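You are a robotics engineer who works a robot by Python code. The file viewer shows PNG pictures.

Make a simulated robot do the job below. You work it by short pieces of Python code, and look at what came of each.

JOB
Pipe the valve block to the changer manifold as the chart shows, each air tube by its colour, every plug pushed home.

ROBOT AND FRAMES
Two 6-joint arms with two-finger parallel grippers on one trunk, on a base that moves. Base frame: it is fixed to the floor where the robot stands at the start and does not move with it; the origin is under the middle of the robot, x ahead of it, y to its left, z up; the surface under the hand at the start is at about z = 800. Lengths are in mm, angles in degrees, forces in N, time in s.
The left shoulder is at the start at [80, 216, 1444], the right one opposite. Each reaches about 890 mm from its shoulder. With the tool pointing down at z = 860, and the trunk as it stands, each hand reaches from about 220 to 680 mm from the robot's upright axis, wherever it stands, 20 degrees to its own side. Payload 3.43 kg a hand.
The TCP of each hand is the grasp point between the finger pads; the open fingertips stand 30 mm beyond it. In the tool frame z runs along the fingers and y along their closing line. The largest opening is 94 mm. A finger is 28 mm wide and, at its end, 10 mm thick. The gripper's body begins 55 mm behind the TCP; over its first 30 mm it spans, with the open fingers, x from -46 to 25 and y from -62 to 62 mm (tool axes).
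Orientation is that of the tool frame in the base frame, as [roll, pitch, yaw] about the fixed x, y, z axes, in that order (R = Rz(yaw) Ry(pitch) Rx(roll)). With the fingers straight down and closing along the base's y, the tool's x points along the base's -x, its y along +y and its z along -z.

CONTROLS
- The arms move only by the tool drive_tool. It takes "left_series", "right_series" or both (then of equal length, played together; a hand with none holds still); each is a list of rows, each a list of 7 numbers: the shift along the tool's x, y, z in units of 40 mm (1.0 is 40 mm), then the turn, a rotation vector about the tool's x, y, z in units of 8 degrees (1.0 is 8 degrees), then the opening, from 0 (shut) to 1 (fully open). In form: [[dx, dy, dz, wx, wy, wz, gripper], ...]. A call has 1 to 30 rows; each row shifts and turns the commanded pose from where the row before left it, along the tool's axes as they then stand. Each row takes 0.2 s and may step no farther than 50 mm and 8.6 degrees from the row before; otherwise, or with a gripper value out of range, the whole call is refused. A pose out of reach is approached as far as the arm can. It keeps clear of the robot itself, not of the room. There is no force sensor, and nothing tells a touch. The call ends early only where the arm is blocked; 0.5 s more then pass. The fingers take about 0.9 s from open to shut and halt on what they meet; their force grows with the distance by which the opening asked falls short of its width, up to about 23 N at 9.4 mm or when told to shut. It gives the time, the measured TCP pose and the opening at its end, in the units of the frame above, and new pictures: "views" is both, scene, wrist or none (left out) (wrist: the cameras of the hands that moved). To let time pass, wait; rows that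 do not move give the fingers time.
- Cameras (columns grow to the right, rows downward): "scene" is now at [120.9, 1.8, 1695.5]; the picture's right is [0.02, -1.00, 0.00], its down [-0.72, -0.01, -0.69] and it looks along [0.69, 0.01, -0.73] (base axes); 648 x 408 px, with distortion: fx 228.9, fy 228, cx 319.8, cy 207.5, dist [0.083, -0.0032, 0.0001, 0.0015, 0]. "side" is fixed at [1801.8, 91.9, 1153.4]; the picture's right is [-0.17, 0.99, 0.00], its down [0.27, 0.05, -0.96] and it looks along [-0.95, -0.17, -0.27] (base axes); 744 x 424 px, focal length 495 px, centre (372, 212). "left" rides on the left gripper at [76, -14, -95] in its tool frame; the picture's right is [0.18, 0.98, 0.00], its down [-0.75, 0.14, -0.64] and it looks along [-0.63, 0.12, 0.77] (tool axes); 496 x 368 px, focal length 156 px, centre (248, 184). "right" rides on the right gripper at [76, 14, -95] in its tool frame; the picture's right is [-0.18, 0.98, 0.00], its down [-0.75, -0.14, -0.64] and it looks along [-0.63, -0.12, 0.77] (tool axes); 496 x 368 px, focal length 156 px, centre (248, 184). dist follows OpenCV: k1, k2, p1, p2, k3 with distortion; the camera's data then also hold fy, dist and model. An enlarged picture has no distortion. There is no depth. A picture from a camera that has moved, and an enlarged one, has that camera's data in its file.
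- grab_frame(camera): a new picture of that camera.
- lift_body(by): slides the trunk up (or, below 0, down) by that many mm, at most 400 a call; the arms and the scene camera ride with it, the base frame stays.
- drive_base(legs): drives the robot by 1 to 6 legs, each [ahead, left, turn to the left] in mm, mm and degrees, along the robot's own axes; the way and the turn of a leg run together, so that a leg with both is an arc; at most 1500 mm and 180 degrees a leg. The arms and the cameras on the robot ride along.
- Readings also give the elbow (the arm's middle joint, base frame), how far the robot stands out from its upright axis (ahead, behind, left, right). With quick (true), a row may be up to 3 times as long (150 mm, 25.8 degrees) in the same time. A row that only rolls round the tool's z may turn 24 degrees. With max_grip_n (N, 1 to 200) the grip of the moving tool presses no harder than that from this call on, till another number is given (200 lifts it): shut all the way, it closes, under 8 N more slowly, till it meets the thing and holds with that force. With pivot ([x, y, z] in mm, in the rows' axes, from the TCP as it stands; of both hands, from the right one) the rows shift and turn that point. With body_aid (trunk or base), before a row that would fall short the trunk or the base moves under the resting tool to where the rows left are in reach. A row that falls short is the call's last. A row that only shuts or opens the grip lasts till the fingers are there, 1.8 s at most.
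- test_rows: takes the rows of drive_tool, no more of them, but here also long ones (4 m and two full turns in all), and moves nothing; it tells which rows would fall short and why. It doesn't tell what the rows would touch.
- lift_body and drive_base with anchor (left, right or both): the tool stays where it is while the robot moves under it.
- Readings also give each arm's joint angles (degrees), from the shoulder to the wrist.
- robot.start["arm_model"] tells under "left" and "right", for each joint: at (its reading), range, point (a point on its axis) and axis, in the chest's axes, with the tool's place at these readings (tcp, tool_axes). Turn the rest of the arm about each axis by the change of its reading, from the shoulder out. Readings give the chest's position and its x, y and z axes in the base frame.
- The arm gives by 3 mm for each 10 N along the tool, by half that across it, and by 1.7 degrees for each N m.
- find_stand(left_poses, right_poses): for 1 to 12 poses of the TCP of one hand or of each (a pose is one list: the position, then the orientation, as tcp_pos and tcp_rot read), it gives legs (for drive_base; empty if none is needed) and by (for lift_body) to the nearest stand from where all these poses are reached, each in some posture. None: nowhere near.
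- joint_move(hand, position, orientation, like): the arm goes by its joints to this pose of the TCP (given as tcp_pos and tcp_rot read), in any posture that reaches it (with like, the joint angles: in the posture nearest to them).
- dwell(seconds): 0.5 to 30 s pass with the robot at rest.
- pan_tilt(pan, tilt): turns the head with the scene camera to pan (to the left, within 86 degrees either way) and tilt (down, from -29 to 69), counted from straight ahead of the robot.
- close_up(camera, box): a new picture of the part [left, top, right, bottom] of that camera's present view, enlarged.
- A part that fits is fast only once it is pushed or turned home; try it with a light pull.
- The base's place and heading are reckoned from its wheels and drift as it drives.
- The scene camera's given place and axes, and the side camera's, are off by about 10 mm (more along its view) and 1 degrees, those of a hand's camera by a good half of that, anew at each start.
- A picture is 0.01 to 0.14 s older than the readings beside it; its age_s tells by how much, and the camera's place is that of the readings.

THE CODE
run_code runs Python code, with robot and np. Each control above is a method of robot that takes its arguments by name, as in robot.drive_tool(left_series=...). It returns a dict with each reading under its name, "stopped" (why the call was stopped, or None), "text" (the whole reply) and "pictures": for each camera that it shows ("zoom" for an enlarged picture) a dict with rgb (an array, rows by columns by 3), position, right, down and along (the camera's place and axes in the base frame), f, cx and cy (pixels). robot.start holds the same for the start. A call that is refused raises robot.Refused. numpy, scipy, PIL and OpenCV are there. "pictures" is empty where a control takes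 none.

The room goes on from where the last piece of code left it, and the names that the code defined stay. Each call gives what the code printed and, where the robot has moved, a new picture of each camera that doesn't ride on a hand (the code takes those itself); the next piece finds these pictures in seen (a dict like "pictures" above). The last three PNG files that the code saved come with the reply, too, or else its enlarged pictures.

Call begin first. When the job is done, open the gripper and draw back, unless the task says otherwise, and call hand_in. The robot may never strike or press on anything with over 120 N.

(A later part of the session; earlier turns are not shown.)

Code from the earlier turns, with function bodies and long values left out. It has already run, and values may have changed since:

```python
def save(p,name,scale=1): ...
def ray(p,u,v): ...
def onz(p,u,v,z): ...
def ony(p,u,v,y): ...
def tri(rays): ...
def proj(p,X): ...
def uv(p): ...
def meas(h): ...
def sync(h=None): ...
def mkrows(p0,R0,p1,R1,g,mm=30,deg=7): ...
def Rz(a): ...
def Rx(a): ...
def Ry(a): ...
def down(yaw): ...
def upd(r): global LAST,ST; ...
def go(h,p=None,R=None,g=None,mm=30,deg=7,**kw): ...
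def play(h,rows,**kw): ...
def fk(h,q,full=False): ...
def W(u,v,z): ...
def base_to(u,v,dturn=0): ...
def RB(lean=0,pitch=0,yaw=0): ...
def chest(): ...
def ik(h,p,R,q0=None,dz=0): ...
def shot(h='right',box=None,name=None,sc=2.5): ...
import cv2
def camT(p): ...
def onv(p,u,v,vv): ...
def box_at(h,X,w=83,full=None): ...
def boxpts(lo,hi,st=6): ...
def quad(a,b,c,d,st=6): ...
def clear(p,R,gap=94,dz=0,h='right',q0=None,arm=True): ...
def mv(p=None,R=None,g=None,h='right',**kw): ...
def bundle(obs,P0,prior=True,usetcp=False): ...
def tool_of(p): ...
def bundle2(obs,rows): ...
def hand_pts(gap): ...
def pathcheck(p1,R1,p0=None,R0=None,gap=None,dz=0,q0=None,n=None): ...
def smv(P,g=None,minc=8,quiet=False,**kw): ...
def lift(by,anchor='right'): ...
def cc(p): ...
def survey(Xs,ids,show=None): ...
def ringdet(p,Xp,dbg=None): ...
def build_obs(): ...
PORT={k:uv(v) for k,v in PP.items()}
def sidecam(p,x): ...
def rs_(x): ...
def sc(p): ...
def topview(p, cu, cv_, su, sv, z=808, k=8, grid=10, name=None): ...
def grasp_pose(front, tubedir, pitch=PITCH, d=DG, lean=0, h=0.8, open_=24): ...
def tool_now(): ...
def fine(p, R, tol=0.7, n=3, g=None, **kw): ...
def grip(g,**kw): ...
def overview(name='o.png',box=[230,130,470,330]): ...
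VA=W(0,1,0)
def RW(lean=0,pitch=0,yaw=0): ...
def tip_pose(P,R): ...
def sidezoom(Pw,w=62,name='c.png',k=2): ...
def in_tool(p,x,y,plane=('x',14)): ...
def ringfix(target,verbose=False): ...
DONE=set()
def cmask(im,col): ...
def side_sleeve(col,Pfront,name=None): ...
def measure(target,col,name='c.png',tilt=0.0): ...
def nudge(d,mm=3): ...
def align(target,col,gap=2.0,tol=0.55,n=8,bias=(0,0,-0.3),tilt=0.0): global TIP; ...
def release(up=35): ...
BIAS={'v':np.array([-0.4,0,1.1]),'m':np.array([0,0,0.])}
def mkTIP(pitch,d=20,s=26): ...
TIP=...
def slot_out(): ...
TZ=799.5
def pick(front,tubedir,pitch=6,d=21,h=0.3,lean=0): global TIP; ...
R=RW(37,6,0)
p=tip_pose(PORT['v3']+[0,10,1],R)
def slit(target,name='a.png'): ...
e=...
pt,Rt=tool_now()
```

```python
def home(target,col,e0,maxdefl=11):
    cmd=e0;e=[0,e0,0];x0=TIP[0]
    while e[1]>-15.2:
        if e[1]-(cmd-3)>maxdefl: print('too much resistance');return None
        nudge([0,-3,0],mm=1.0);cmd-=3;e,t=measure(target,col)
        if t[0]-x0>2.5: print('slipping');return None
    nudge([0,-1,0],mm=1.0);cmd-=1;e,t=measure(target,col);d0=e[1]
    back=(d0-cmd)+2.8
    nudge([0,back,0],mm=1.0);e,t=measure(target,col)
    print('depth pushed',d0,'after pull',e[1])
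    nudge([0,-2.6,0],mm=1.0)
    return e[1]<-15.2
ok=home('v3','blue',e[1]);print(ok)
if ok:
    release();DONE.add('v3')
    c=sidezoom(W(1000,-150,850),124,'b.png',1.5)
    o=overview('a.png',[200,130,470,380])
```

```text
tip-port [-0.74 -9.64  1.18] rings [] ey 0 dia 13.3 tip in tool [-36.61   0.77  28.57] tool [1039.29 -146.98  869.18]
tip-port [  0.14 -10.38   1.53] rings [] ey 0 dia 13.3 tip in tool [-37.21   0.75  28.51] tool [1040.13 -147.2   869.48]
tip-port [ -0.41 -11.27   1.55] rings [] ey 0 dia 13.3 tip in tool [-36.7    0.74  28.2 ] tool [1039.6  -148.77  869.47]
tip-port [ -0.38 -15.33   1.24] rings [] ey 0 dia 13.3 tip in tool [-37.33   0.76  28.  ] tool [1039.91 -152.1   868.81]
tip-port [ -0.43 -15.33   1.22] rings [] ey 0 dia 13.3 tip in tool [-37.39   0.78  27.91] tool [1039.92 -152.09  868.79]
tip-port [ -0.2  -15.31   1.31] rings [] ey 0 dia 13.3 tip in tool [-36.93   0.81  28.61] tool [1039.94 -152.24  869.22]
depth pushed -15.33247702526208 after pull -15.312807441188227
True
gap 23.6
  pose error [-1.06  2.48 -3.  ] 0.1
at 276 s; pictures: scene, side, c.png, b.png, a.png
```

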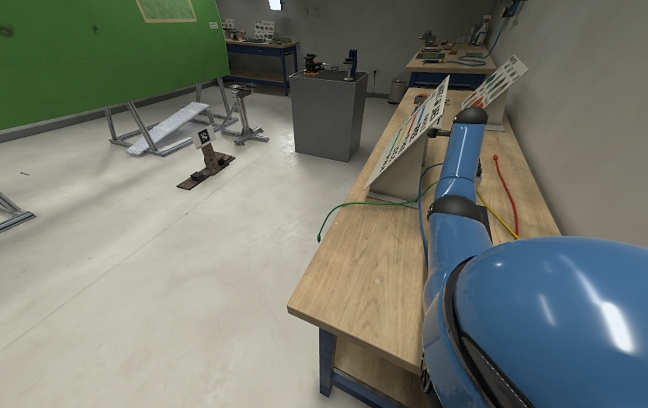

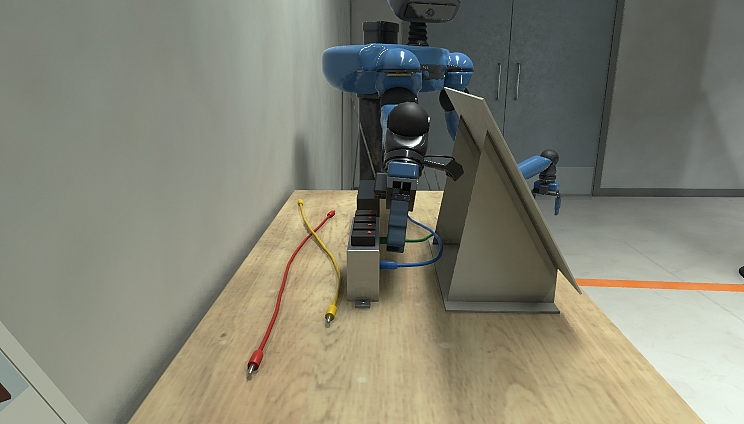

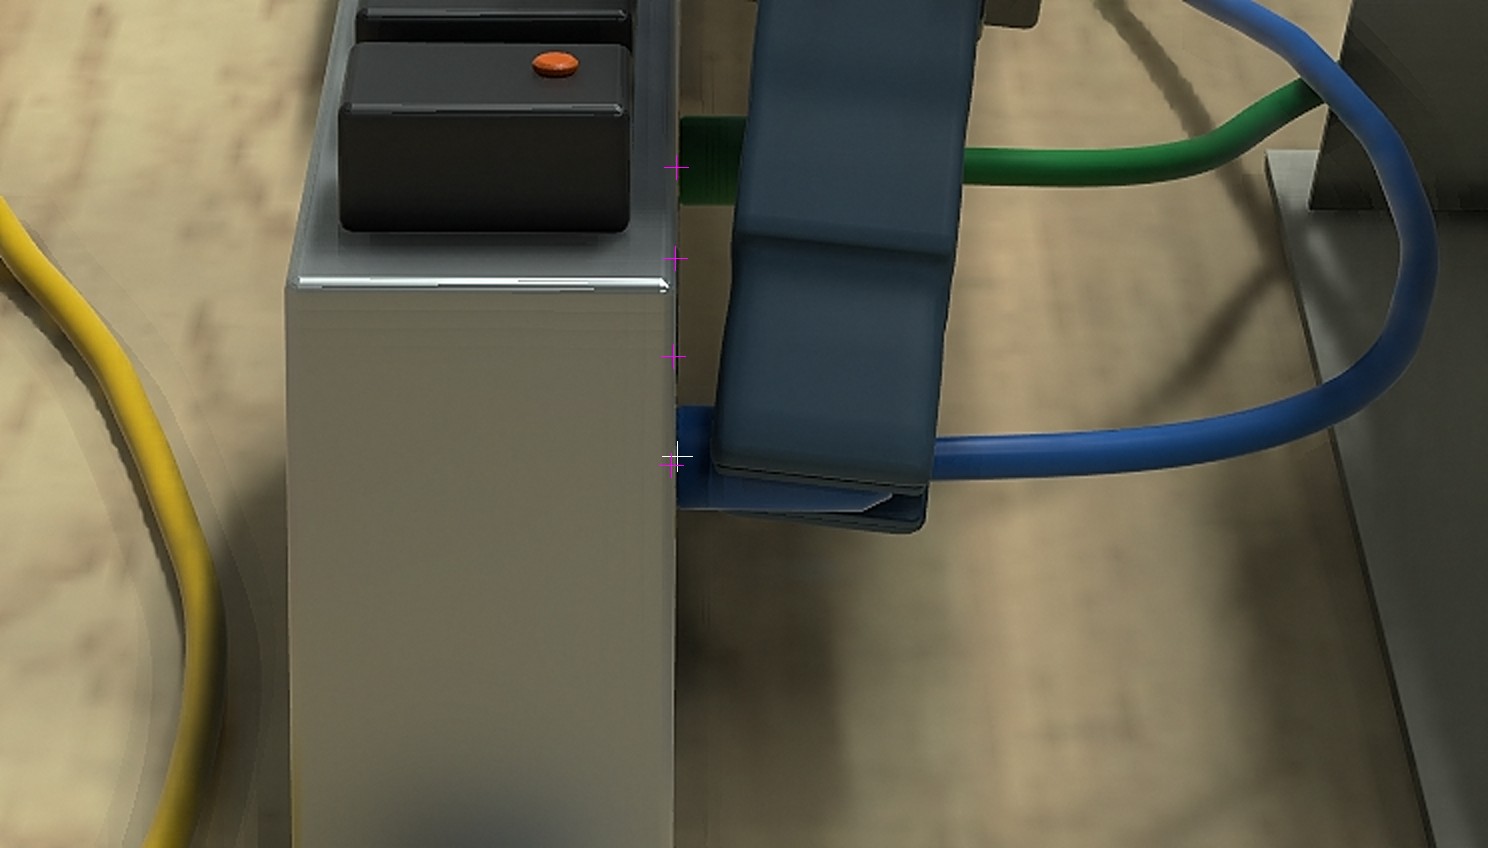

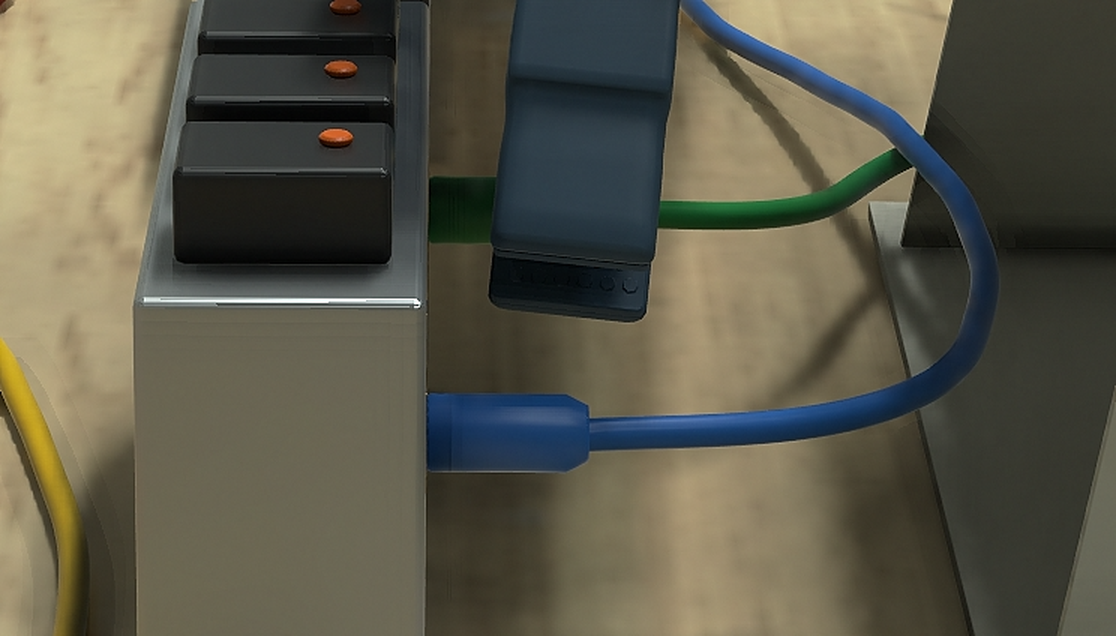

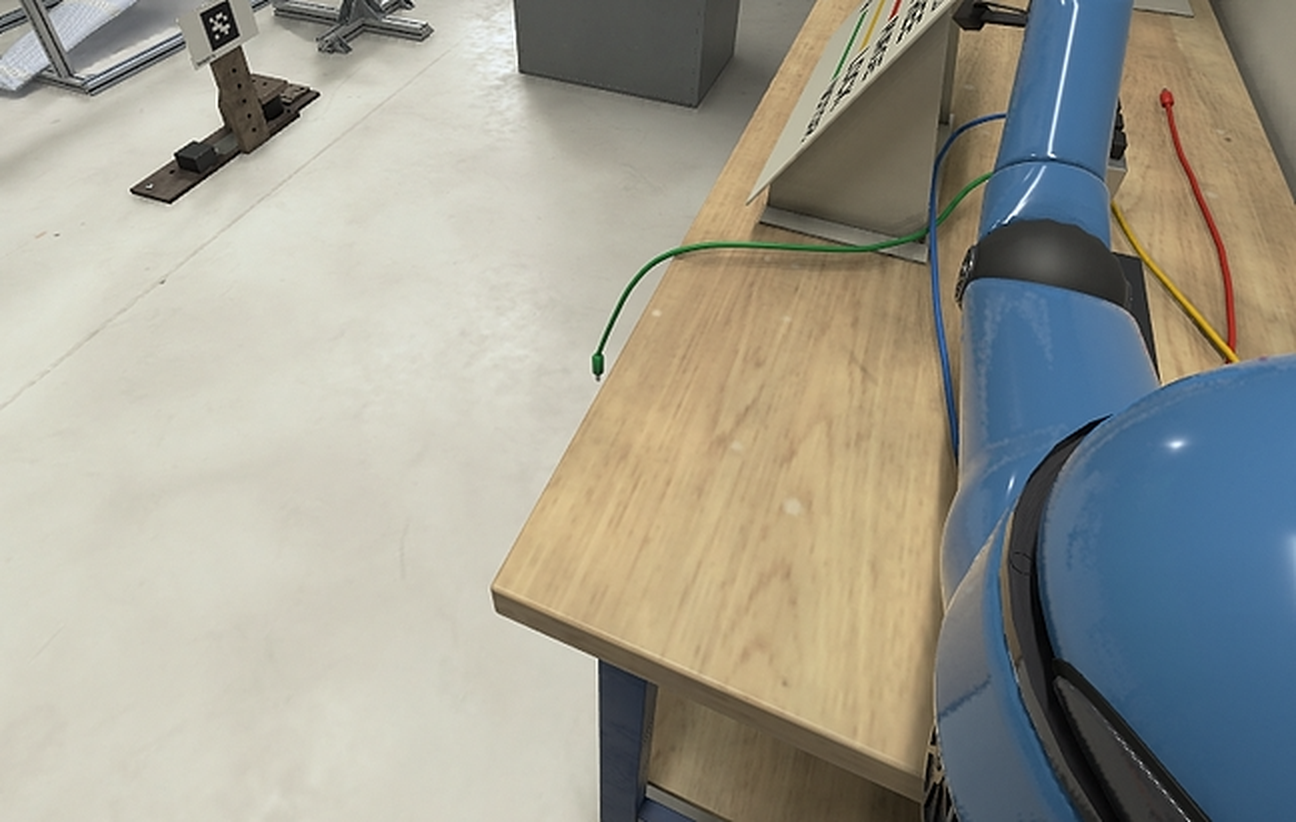

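```python
smv((980,-150,915,RW(30,3,0)),quiet=True);lift(65)
slot_out()
D=sc(shot('side',box=[200,170,460,400]))
topview(D,850,-230,1100,520,z=805,k=1.35,grid=50,name='a.png')
smv((560,-280,960,0,0,30),quiet=True)
b=cc(shot());topview(b,560,-300,500,400,z=805,k=2.4,grid=50,name='b.png');save(b,'c.png',2)
```

```text
chest [28.9, -81.5, 1114.6] [ 980.58 -150.76  917.2 ] None [60.3, 62.3, 0.0, 55.7, -2.6, -87.9, 89.1]
chest [27.7, -80.6, 1292.5] [ 930.73 -154.56  928.6 ] None [61.7, 48.4, 0.0, 55.1, 1.0, -81.6, 87.3]
chest [29.6, -81.2, 1440.3] [ 848.1  -153.75  933.3 ] None [62.1, 31.0, 0.0, 61.6, 1.5, -72.6, 86.6]
  pose error [ 1.09  0.77 -3.5 ] 0.2
at 290 s; pictures: scene, side, a.png, b.png, c.png
```

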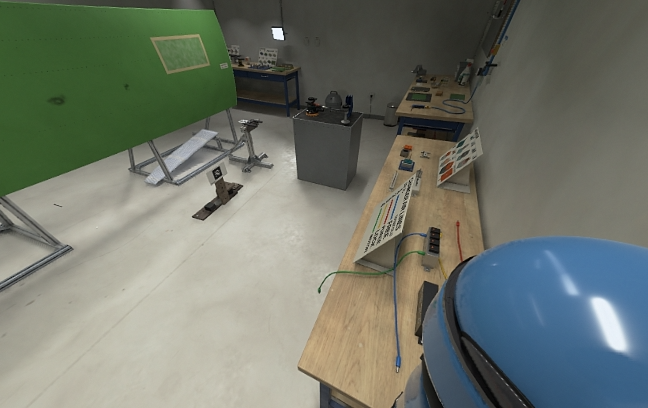

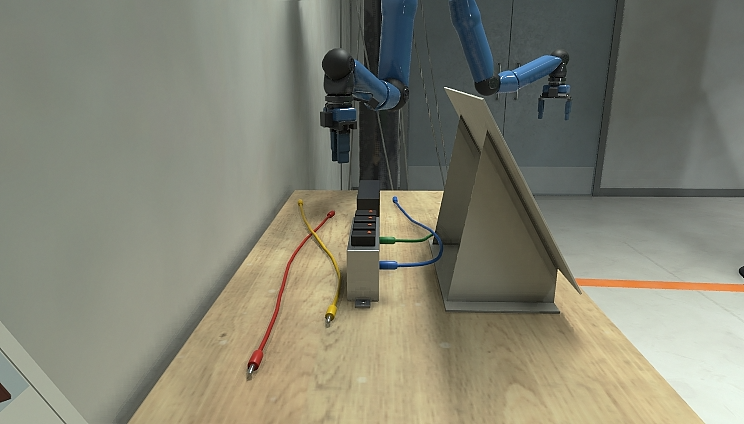

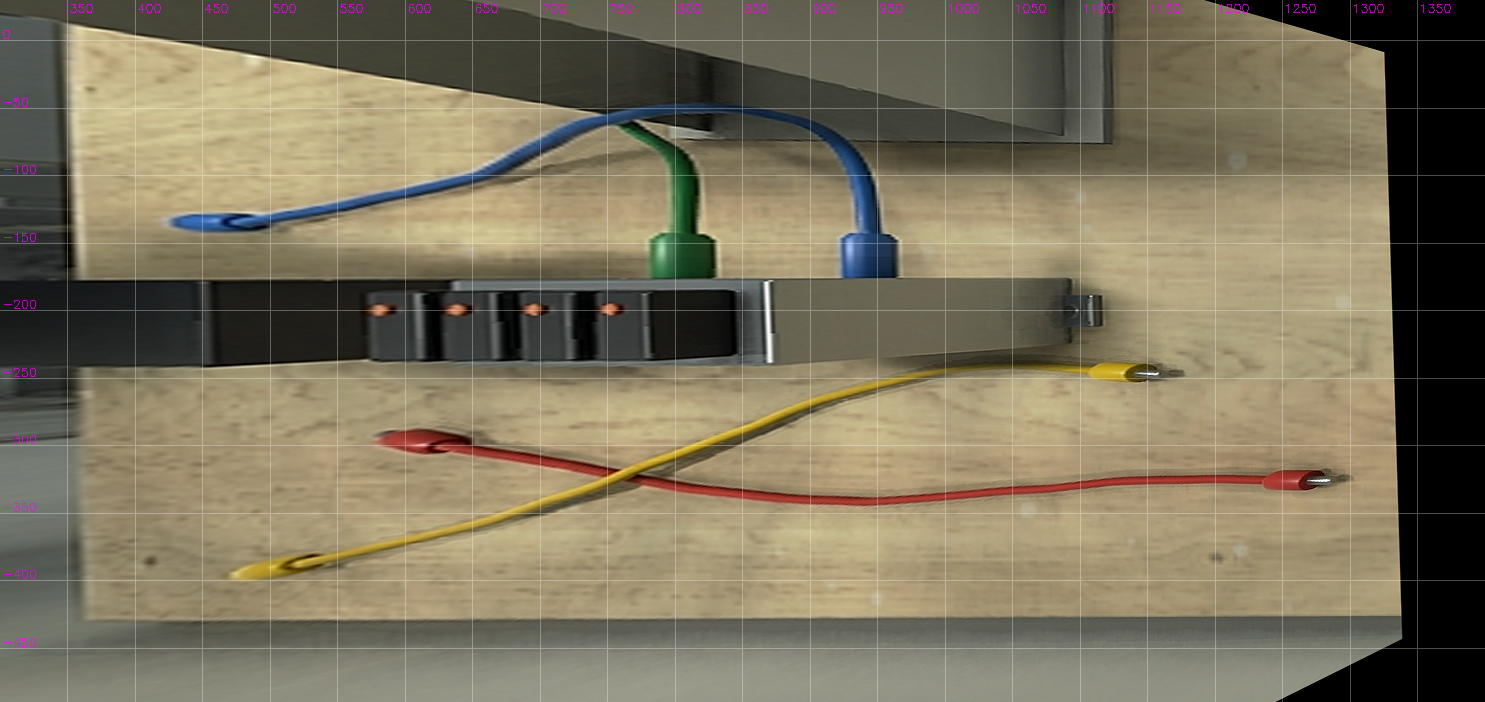

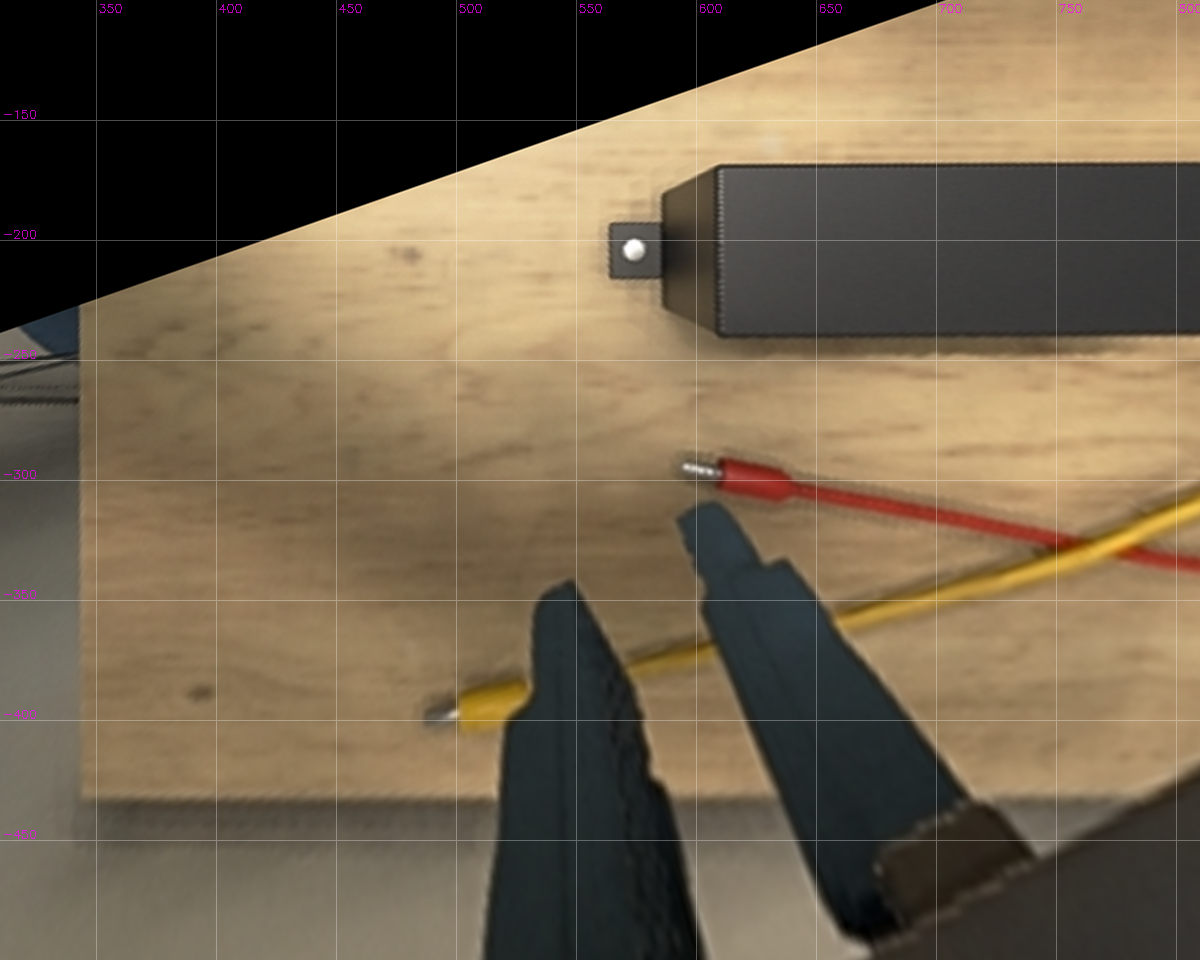

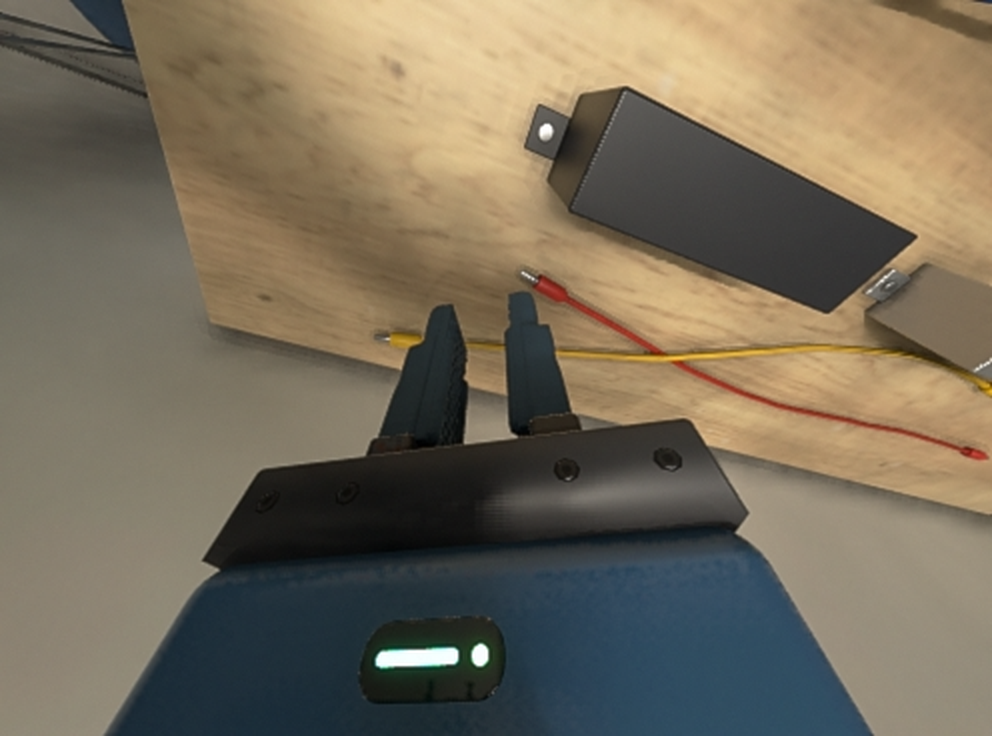

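```python
_clear=clear
def clear(*a,**k):
    o=_clear(*a,**k);o['wall']-=18;return o
smv((650,-350,870,0,0,106),g=0.3)
g1=cc(shot(box=[150,60,340,200]));topview(g1,640,-350,140,90,z=803,k=8,name='a.png')
```

```text
[ 647.7  -349.39  872.2 ] {'chart': 240, 'man': 47, 'valve': 241, 'table': 40, 'wall': 32} [87.6, 17.7, 0.0, 73.6, -0.4, -91.4, -44.7]
at 293 s; pictures: scene, side, a.png
```

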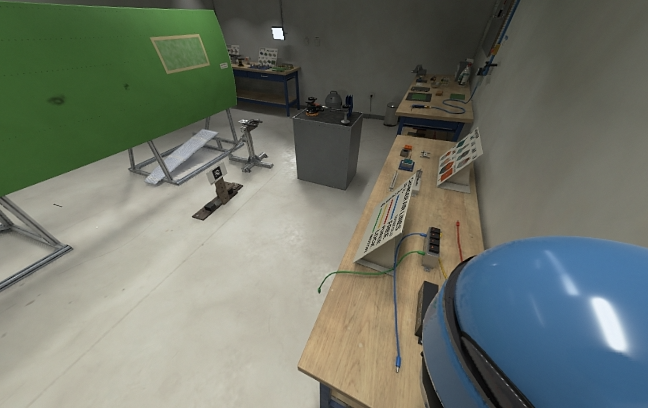

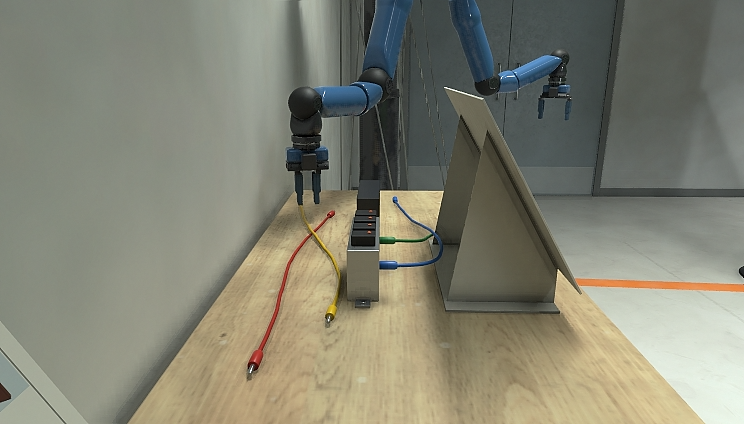

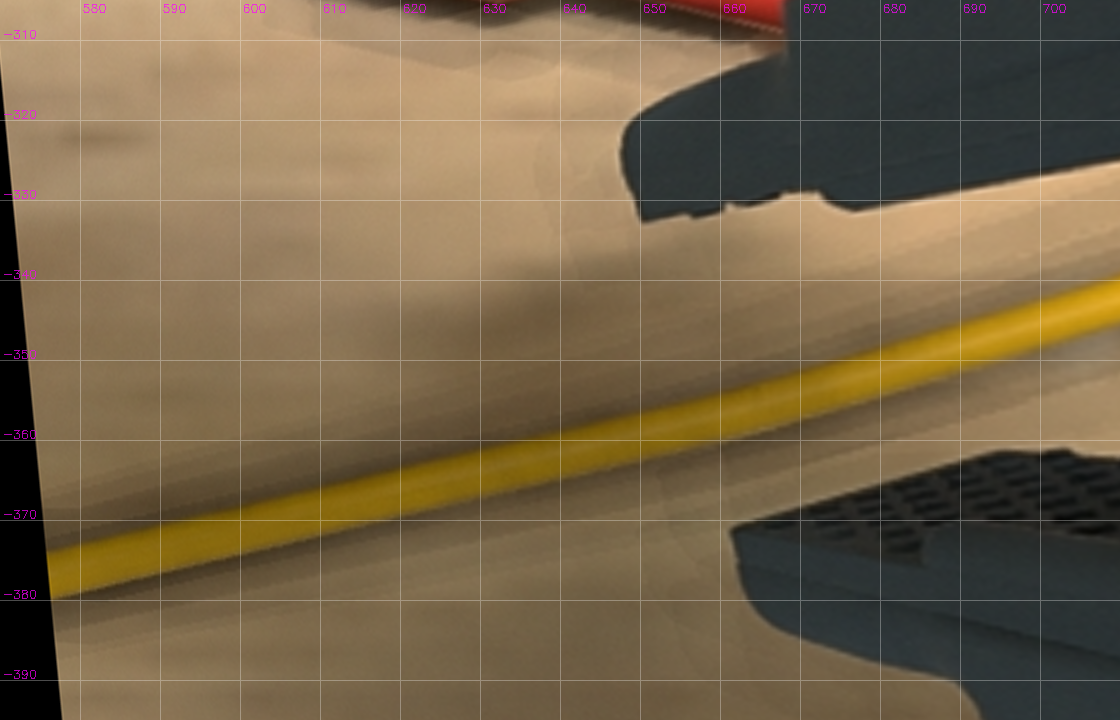

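```python
R=RB(0,0,103.5);p=W(640,-361,TZ+30.2);print(clear(p,R,28))
print(fine(p+[0,0,8],R,n=2),fine(p,R,n=1));print(grip(0.0,max_grip_n=10))
smv((640,-355,870,0,0,102),minc=-2,mm=12)
smv((540,-345,870,0,0,97),mm=15)
smv((435,-340,865,0,0,94),mm=15)
D=sc(shot('side',box=[200,170,460,400]));topview(D,750,-270,1000,400,z=805,k=1.45,grid=50,name='a.png')
a=shot(name='b.png',sc=2)
```

```text
{'q': [90, 18, 65, 0, -83, -44], 'ikerr': 0.0, 'chart': 280, 'man': 73, 'valve': 249, 'table': 0, 'wall': 22}
[-0.57 -1.26 -1.14] [-0.97  1.89 -0.47]
5.2
[ 640.31 -356.05  868.5 ] {'chart': 272, 'man': 71, 'valve': 249, 'table': 20, 'wall': 26} [89.1, 17.1, 0.0, 74.0, 0.0, -91.0, -42.4]
[ 540.98 -346.72  872.5 ] {'chart': 282, 'man': 72, 'valve': 272, 'table': 39, 'wall': 30} [95.5, 2.3, 0.0, 93.8, 0.0, -96.2, -43.0]
Traceback (most recent call last):
  File "code60", line 6, in <module>
    smv((435,-340,865,0,0,94),mm=15)
    ~~~^^^^^^^^^^^^^^^^^^^^^^^^^^^^^
  File "code24", line 17, in smv
    if bad or min(m.values())<minc: raise RuntimeError(f'path refused {P[:3]} {m} {bad}')
                                    ^^^^^^^^^^^^^^^^^^^^^^^^^^^^^^^^^^^^^^^^^^^^^^^^^^^^^
RuntimeError: path refused (435, -340, 865) {'chart': 331, 'man': 89, 'valve': 364, 'table': 36, 'wall': 40} [(np.float64(1.0), [107, -11, 106, 0, -95, -52], 0.0)]
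at 302 s; pictures: scene, side
```

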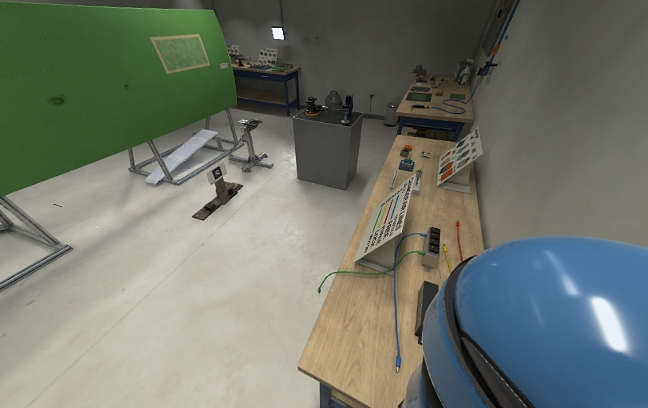

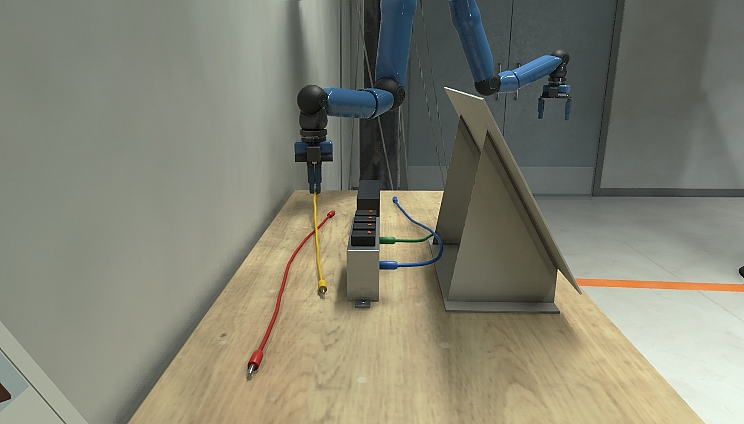

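```python
smv((430,-320,860,0,0,92),mm=15)
D=sc(shot('side',box=[200,170,460,400]));topview(D,750,-270,1000,400,z=805,k=1.45,grid=50,name='a.png')
a=shot(name='b.png',sc=2)
```

```text
!! right hand out of reach, approached as far as the arm can row 8 (row 8: the arm would meet the robot's body; short by 4.0 mm and 0.0 degrees)
STOPPED None
  pose error [ 3.74  0.98 -0.2 ] 0.5
[ 433.85 -319.6   859.8 ] {'chart': 328, 'man': 86, 'valve': 364, 'table': 30, 'wall': 45} [104.1, -13.1, 0.0, 107.3, -0.3, -94.4, -47.4]
Traceback (most recent call last):
  File "code61", line 2, in <module>
    smv((430,-320,860,0,0,92),mm=15)
    ~~~^^^^^^^^^^^^^^^^^^^^^^^^^^^^^
  File "code24", line 20, in smv
    if not ok: raise RuntimeError('move stopped')
               ^^^^^^^^^^^^^^^^^^^^^^^^^^^^^^^^^^
RuntimeError: move stopped
at 304 s; pictures: scene, side
```

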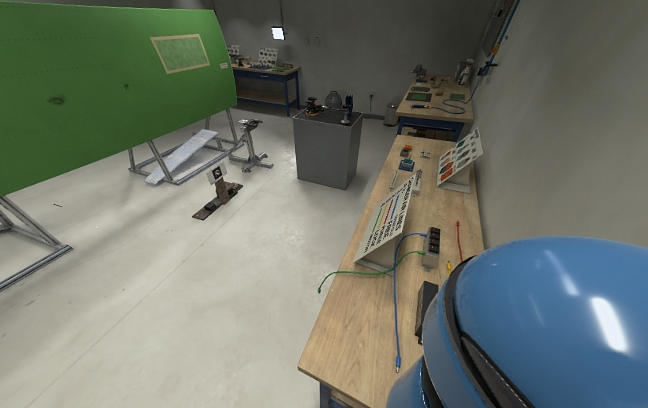

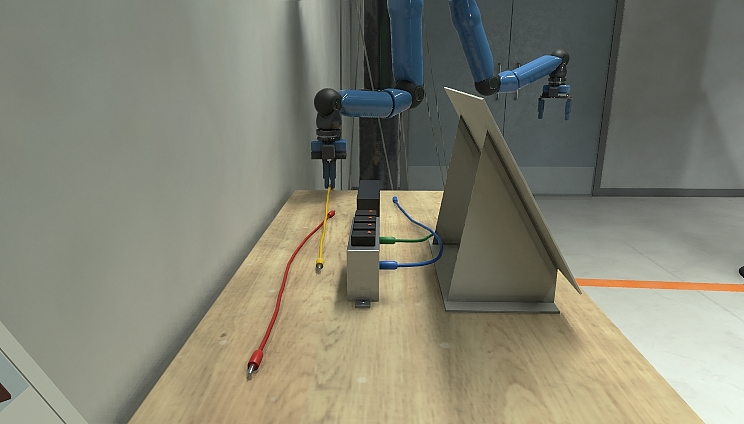

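```python
D=sc(shot('side',box=[200,170,460,400]));topview(D,750,-270,1000,400,z=805,k=1.45,grid=50,name='a.png')
a=shot(name='b.png',sc=2)
```

```text
at 304 s; pictures: a.png, b.png
```

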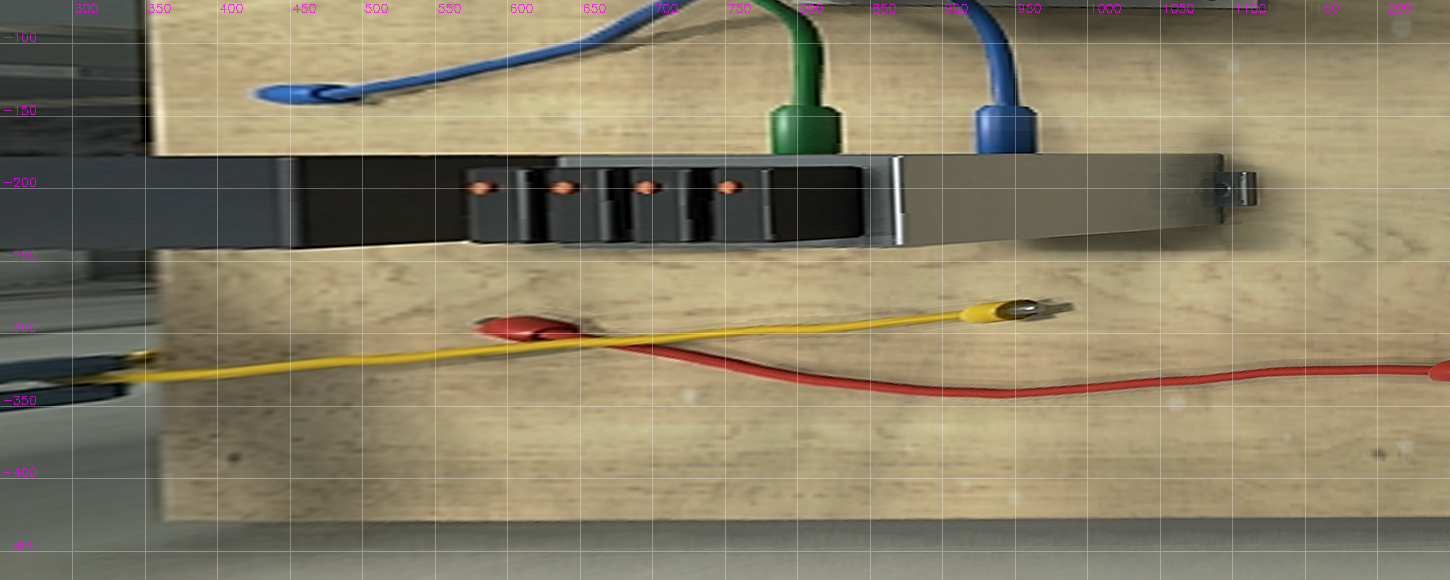

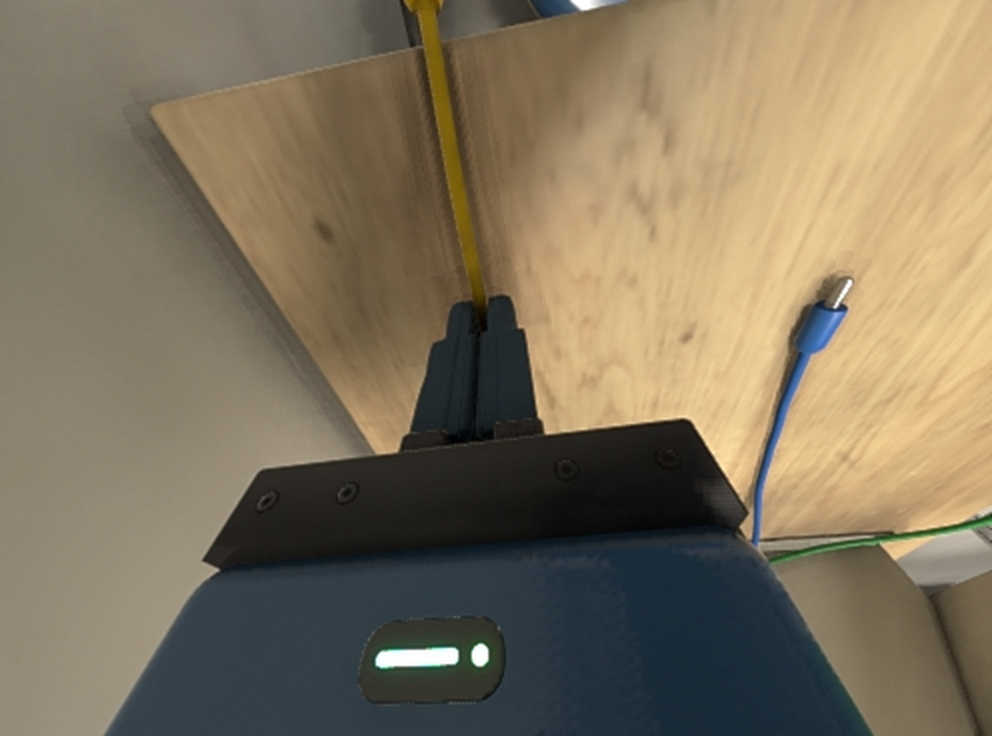

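```python
smv((418,-322,850,0,-6,91),mm=8)
smv((420,-322,833,0,-6,91),mm=6,minc=-2)
print(grip(0.3,max_grip_n=200))
smv((440,-322,890,0,-4,91),minc=-2,mm=12)
b=shot(name='b.png',sc=2)
smv((620,-300,940,0,0,91),quiet=True)
smv((820,-295,940,RW(15,0,91)),quiet=True);lift(-150)
smv((890,-290,915,RW(15,0,91)),quiet=True);lift(-180)
g1=cc(shot());D=sc(shot('side',box=[200,170,460,400]));topview(D,750,-270,1000,400,z=805,k=1.45,grid=50,name='c.png')
topview(g1,920,-290,200,140,z=806,k=5,name='a.png')
```

```text
[ 417.09 -322.7   850.5 ] {'chart': 367, 'man': 136, 'valve': 439, 'table': 19, 'wall': 65} [104.2, -12.3, 0.0, 104.6, -4.0, -96.6, -46.4]
[ 418.01 -321.33  833.  ] {'chart': 369, 'man': 136, 'valve': 439, 'table': 2, 'wall': 64} [103.4, -12.1, 0.0, 101.2, -4.2, -93.1, -45.5]
28.4
[ 439.8 -319.7  889.2] {'chart': 352, 'man': 133, 'valve': 428, 'table': 31, 'wall': 65} [101.3, -10.6, 0.0, 110.2, -2.8, -102.8, -43.8]
chest [28.3, -79.9, 1294.0] [ 821.04 -293.57  939.3 ] None [76.9, 37.5, 0.0, 79.0, 5.0, -101.9, -17.3]
chest [28.8, -80.2, 1115.7] [ 888.67 -289.96  913.1 ] None [74.3, 59.6, 0.0, 64.6, 3.7, -109.7, -14.3]
at 321 s; pictures: scene, side, b.png, c.png, a.png
```

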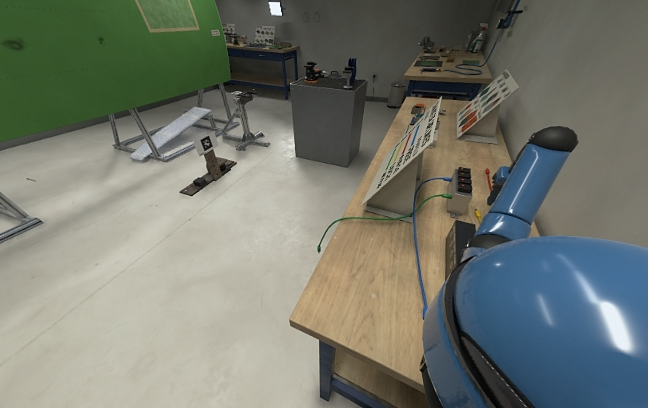

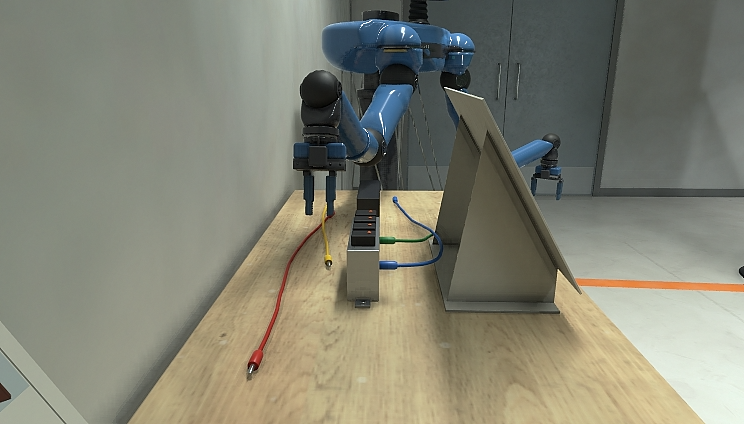

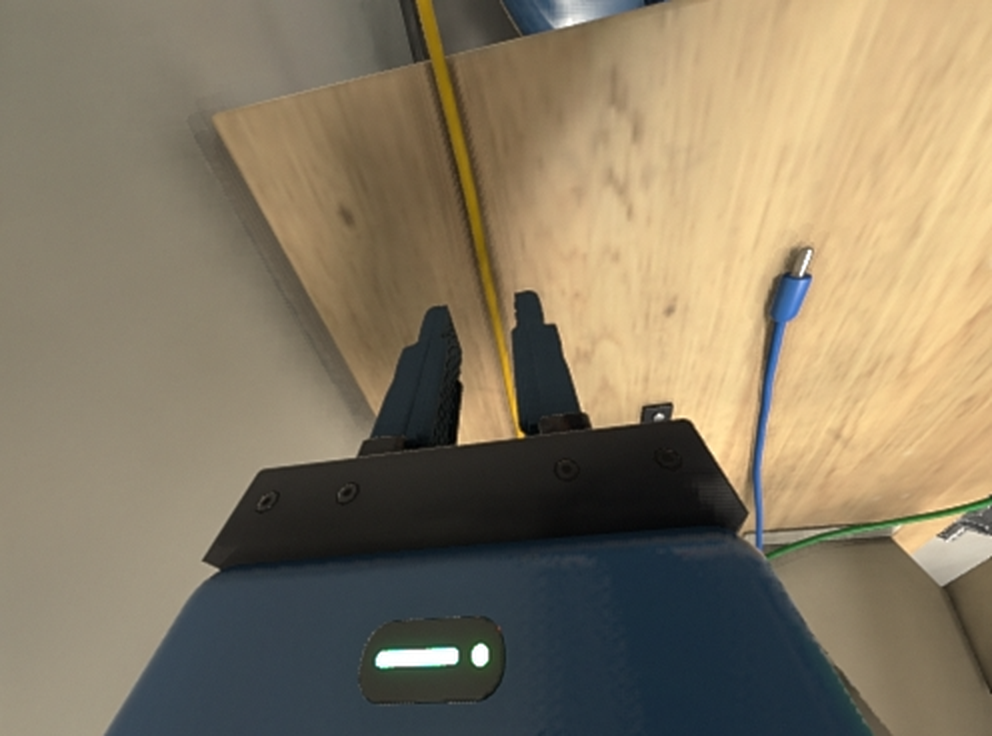

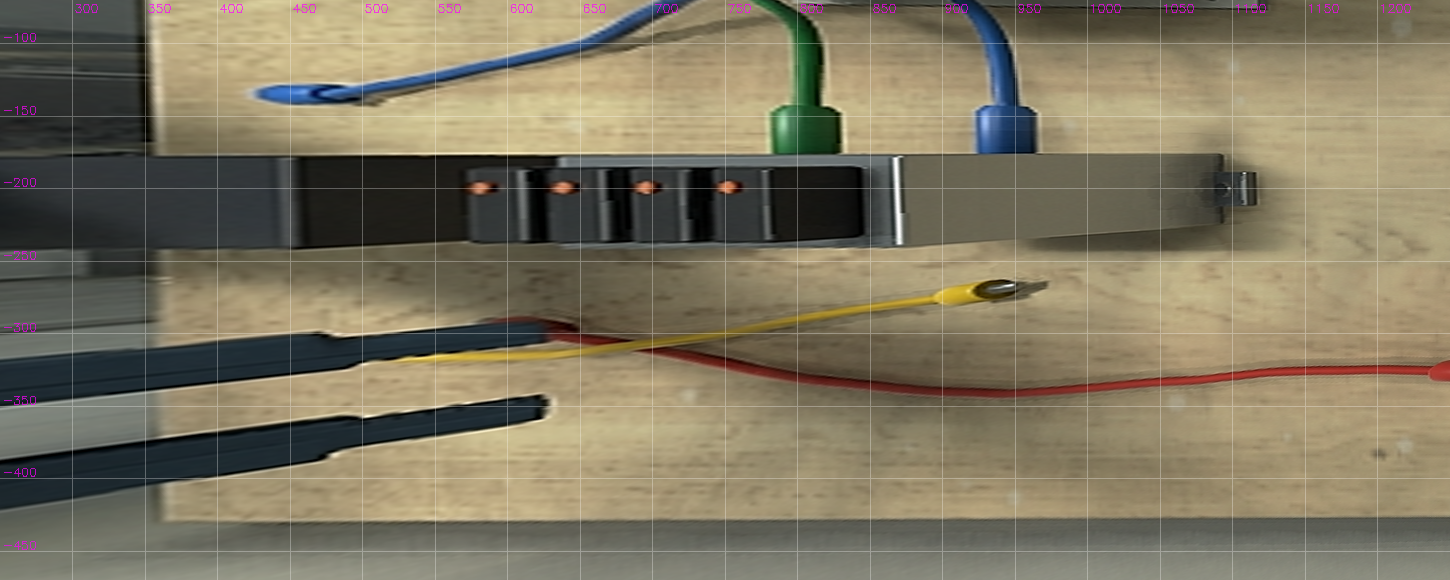

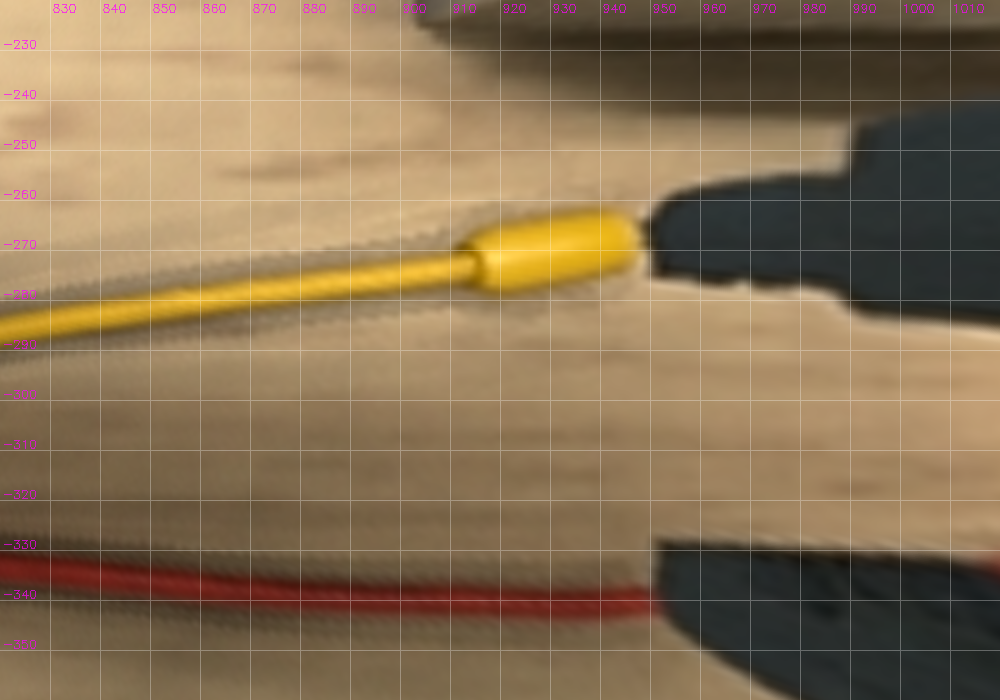

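```python
R=RB(0,3,97.5);p=W(868,-279,TZ+30.8);print(clear(p,R,28))
smv((868,-280,860,R))
print(fine(p+[0,0,7],R,n=2),fine(p,R,n=1));print(grip(0.0,max_grip_n=10))
smv((866,-290,842,0,3,95),minc=-2,mm=8,quiet=True)
smv((860,-306,842,0,3,91),minc=-2,mm=8,quiet=True)
smv((860,-306,833,0,3,91),minc=-2,mm=5,quiet=True)
print(grip(0.3,max_grip_n=200))
smv((905,-303,865,0,5,92),minc=-2,mm=12)
full=cc(shot());g1=cc(shot(box=box_at('right',W(915,-303,806),110,full)))
topview(g1,915,-303,100,70,z=806.3,k=10,name='a.png')
```

```text
{'q': [73, 57, 54, 1, -109, -21], 'ikerr': 0.0, 'chart': 168, 'man': 14, 'valve': 23, 'table': 0, 'wall': 104}
[ 865.86 -278.98  860.  ] {'chart': 173, 'man': 23, 'valve': 31, 'table': 30, 'wall': 100} [73.1, 59.2, 0.0, 56.2, 1.3, -112.9, -20.9]
[ 0.64 -1.8   1.67] [-0.93  0.64  0.67]
5.2
28.6
[ 903.58 -303.57  863.1 ] {'chart': 171, 'man': 42, 'valve': 30, 'table': 19, 'wall': 82} [74.4, 69.1, 0.0, 36.2, 1.3, -100.4, -16.8]
at 333 s; pictures: scene, side, a.png
```

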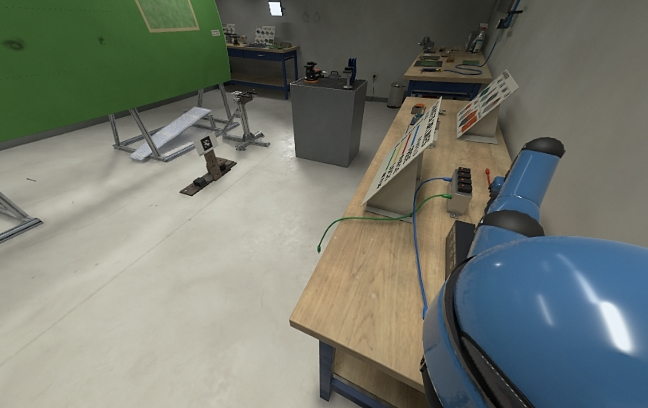

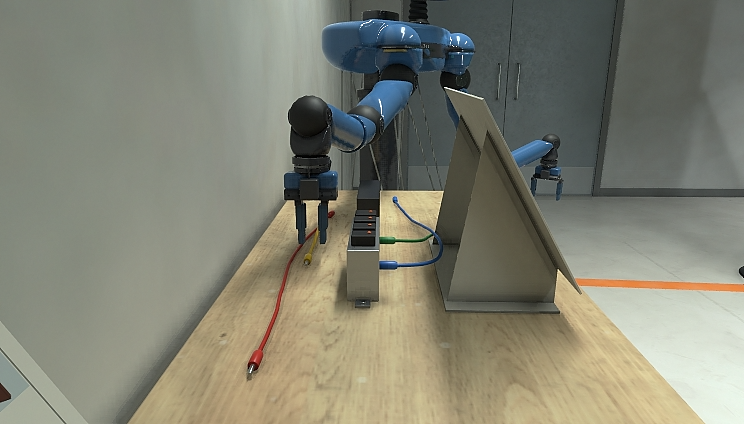

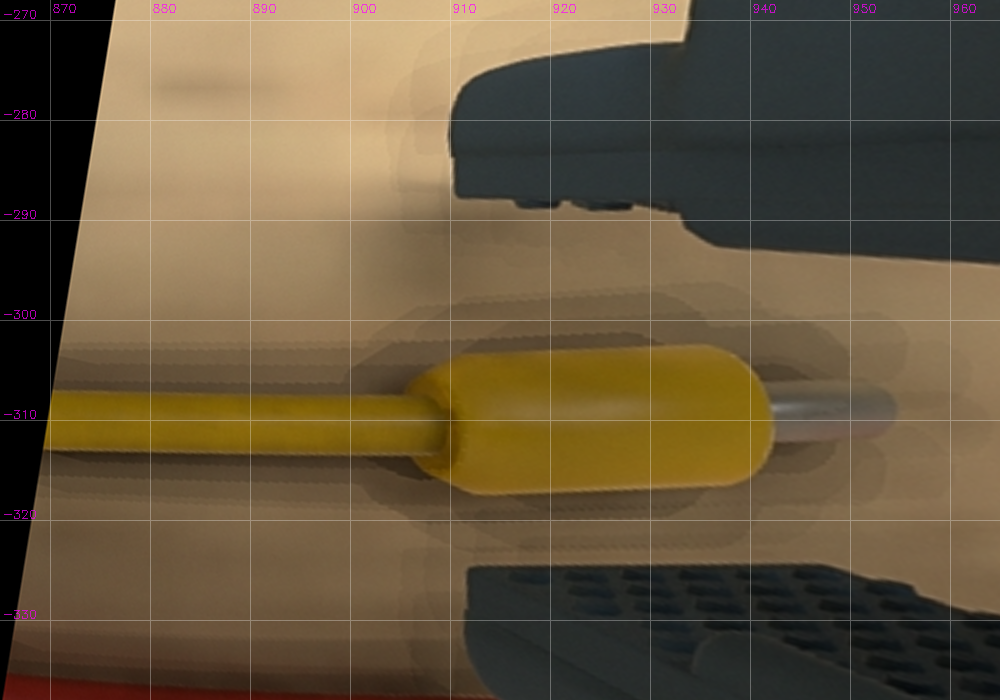

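```python
grip(0.23);lift(-40)
p,R,s_=grasp_pose((937.3,-309.4),182,pitch=7,d=21,h=0.3);smv((*(uv(p)+[-2,0,20]),R),minc=3)
pick((937.3,-309.4),182,pitch=7,d=21)
a=shot(box=[190,110,300,230],name='a.png',sc=1.5)
smv((915,-305,880,RW(5,7,92)),minc=-3,mm=12)
lift(40)
smv((940,-295,950,RW(16,7,90)),mm=15)
smv((975,-150,950,RW(20,7,75)),mm=15)
c=shot('side',box=[270,130,470,330],name='c.png',sc=1.5)
```

```text
chest [29.3, -81.0, 1073.6] [ 905.04 -303.29  864.2 ] None [74.4, 72.2, 0.0, 37.1, 1.3, -104.4, -16.7]
[ 911.6  -310.66  851.9 ] {'chart': 181, 'man': 50, 'valve': 31, 'table': 20, 'wall': 75} [75.2, 72.0, 0.0, 35.2, 2.6, -100.4, -17.8]
{'q': [75, 71, 34, 2, -98, -17], 'ikerr': 0.0, 'chart': 189, 'man': 46, 'valve': 26, 'table': 0, 'wall': 75}
pick err [ 1.24 -0.51 -0.35] gap 12.9
[ 914.38 -304.41  881.1 ] {'chart': 184, 'man': 35, 'valve': 31, 'table': 24, 'wall': 78} [74.9, 68.9, 0.0, 46.6, 3.5, -103.8, -16.7]
chest [28.6, -80.7, 1112.1] [ 914.79 -304.37  880.9 ] None [74.9, 65.8, 0.0, 46.0, 3.4, -100.2, -16.9]
[ 937.09 -295.44  950.  ] {'chart': 164, 'man': 58, 'valve': 55, 'table': 83, 'wall': 87} [74.4, 66.6, 0.0, 55.1, 6.2, -99.3, -13.1]
[ 976.05 -148.65  949.2 ] {'chart': 48, 'man': 55, 'valve': 14, 'table': 116, 'wall': 115} [60.4, 67.2, 0.0, 52.9, -1.6, -93.1, 13.4]
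at 347 s; pictures: scene, side, a.png, c.png
```

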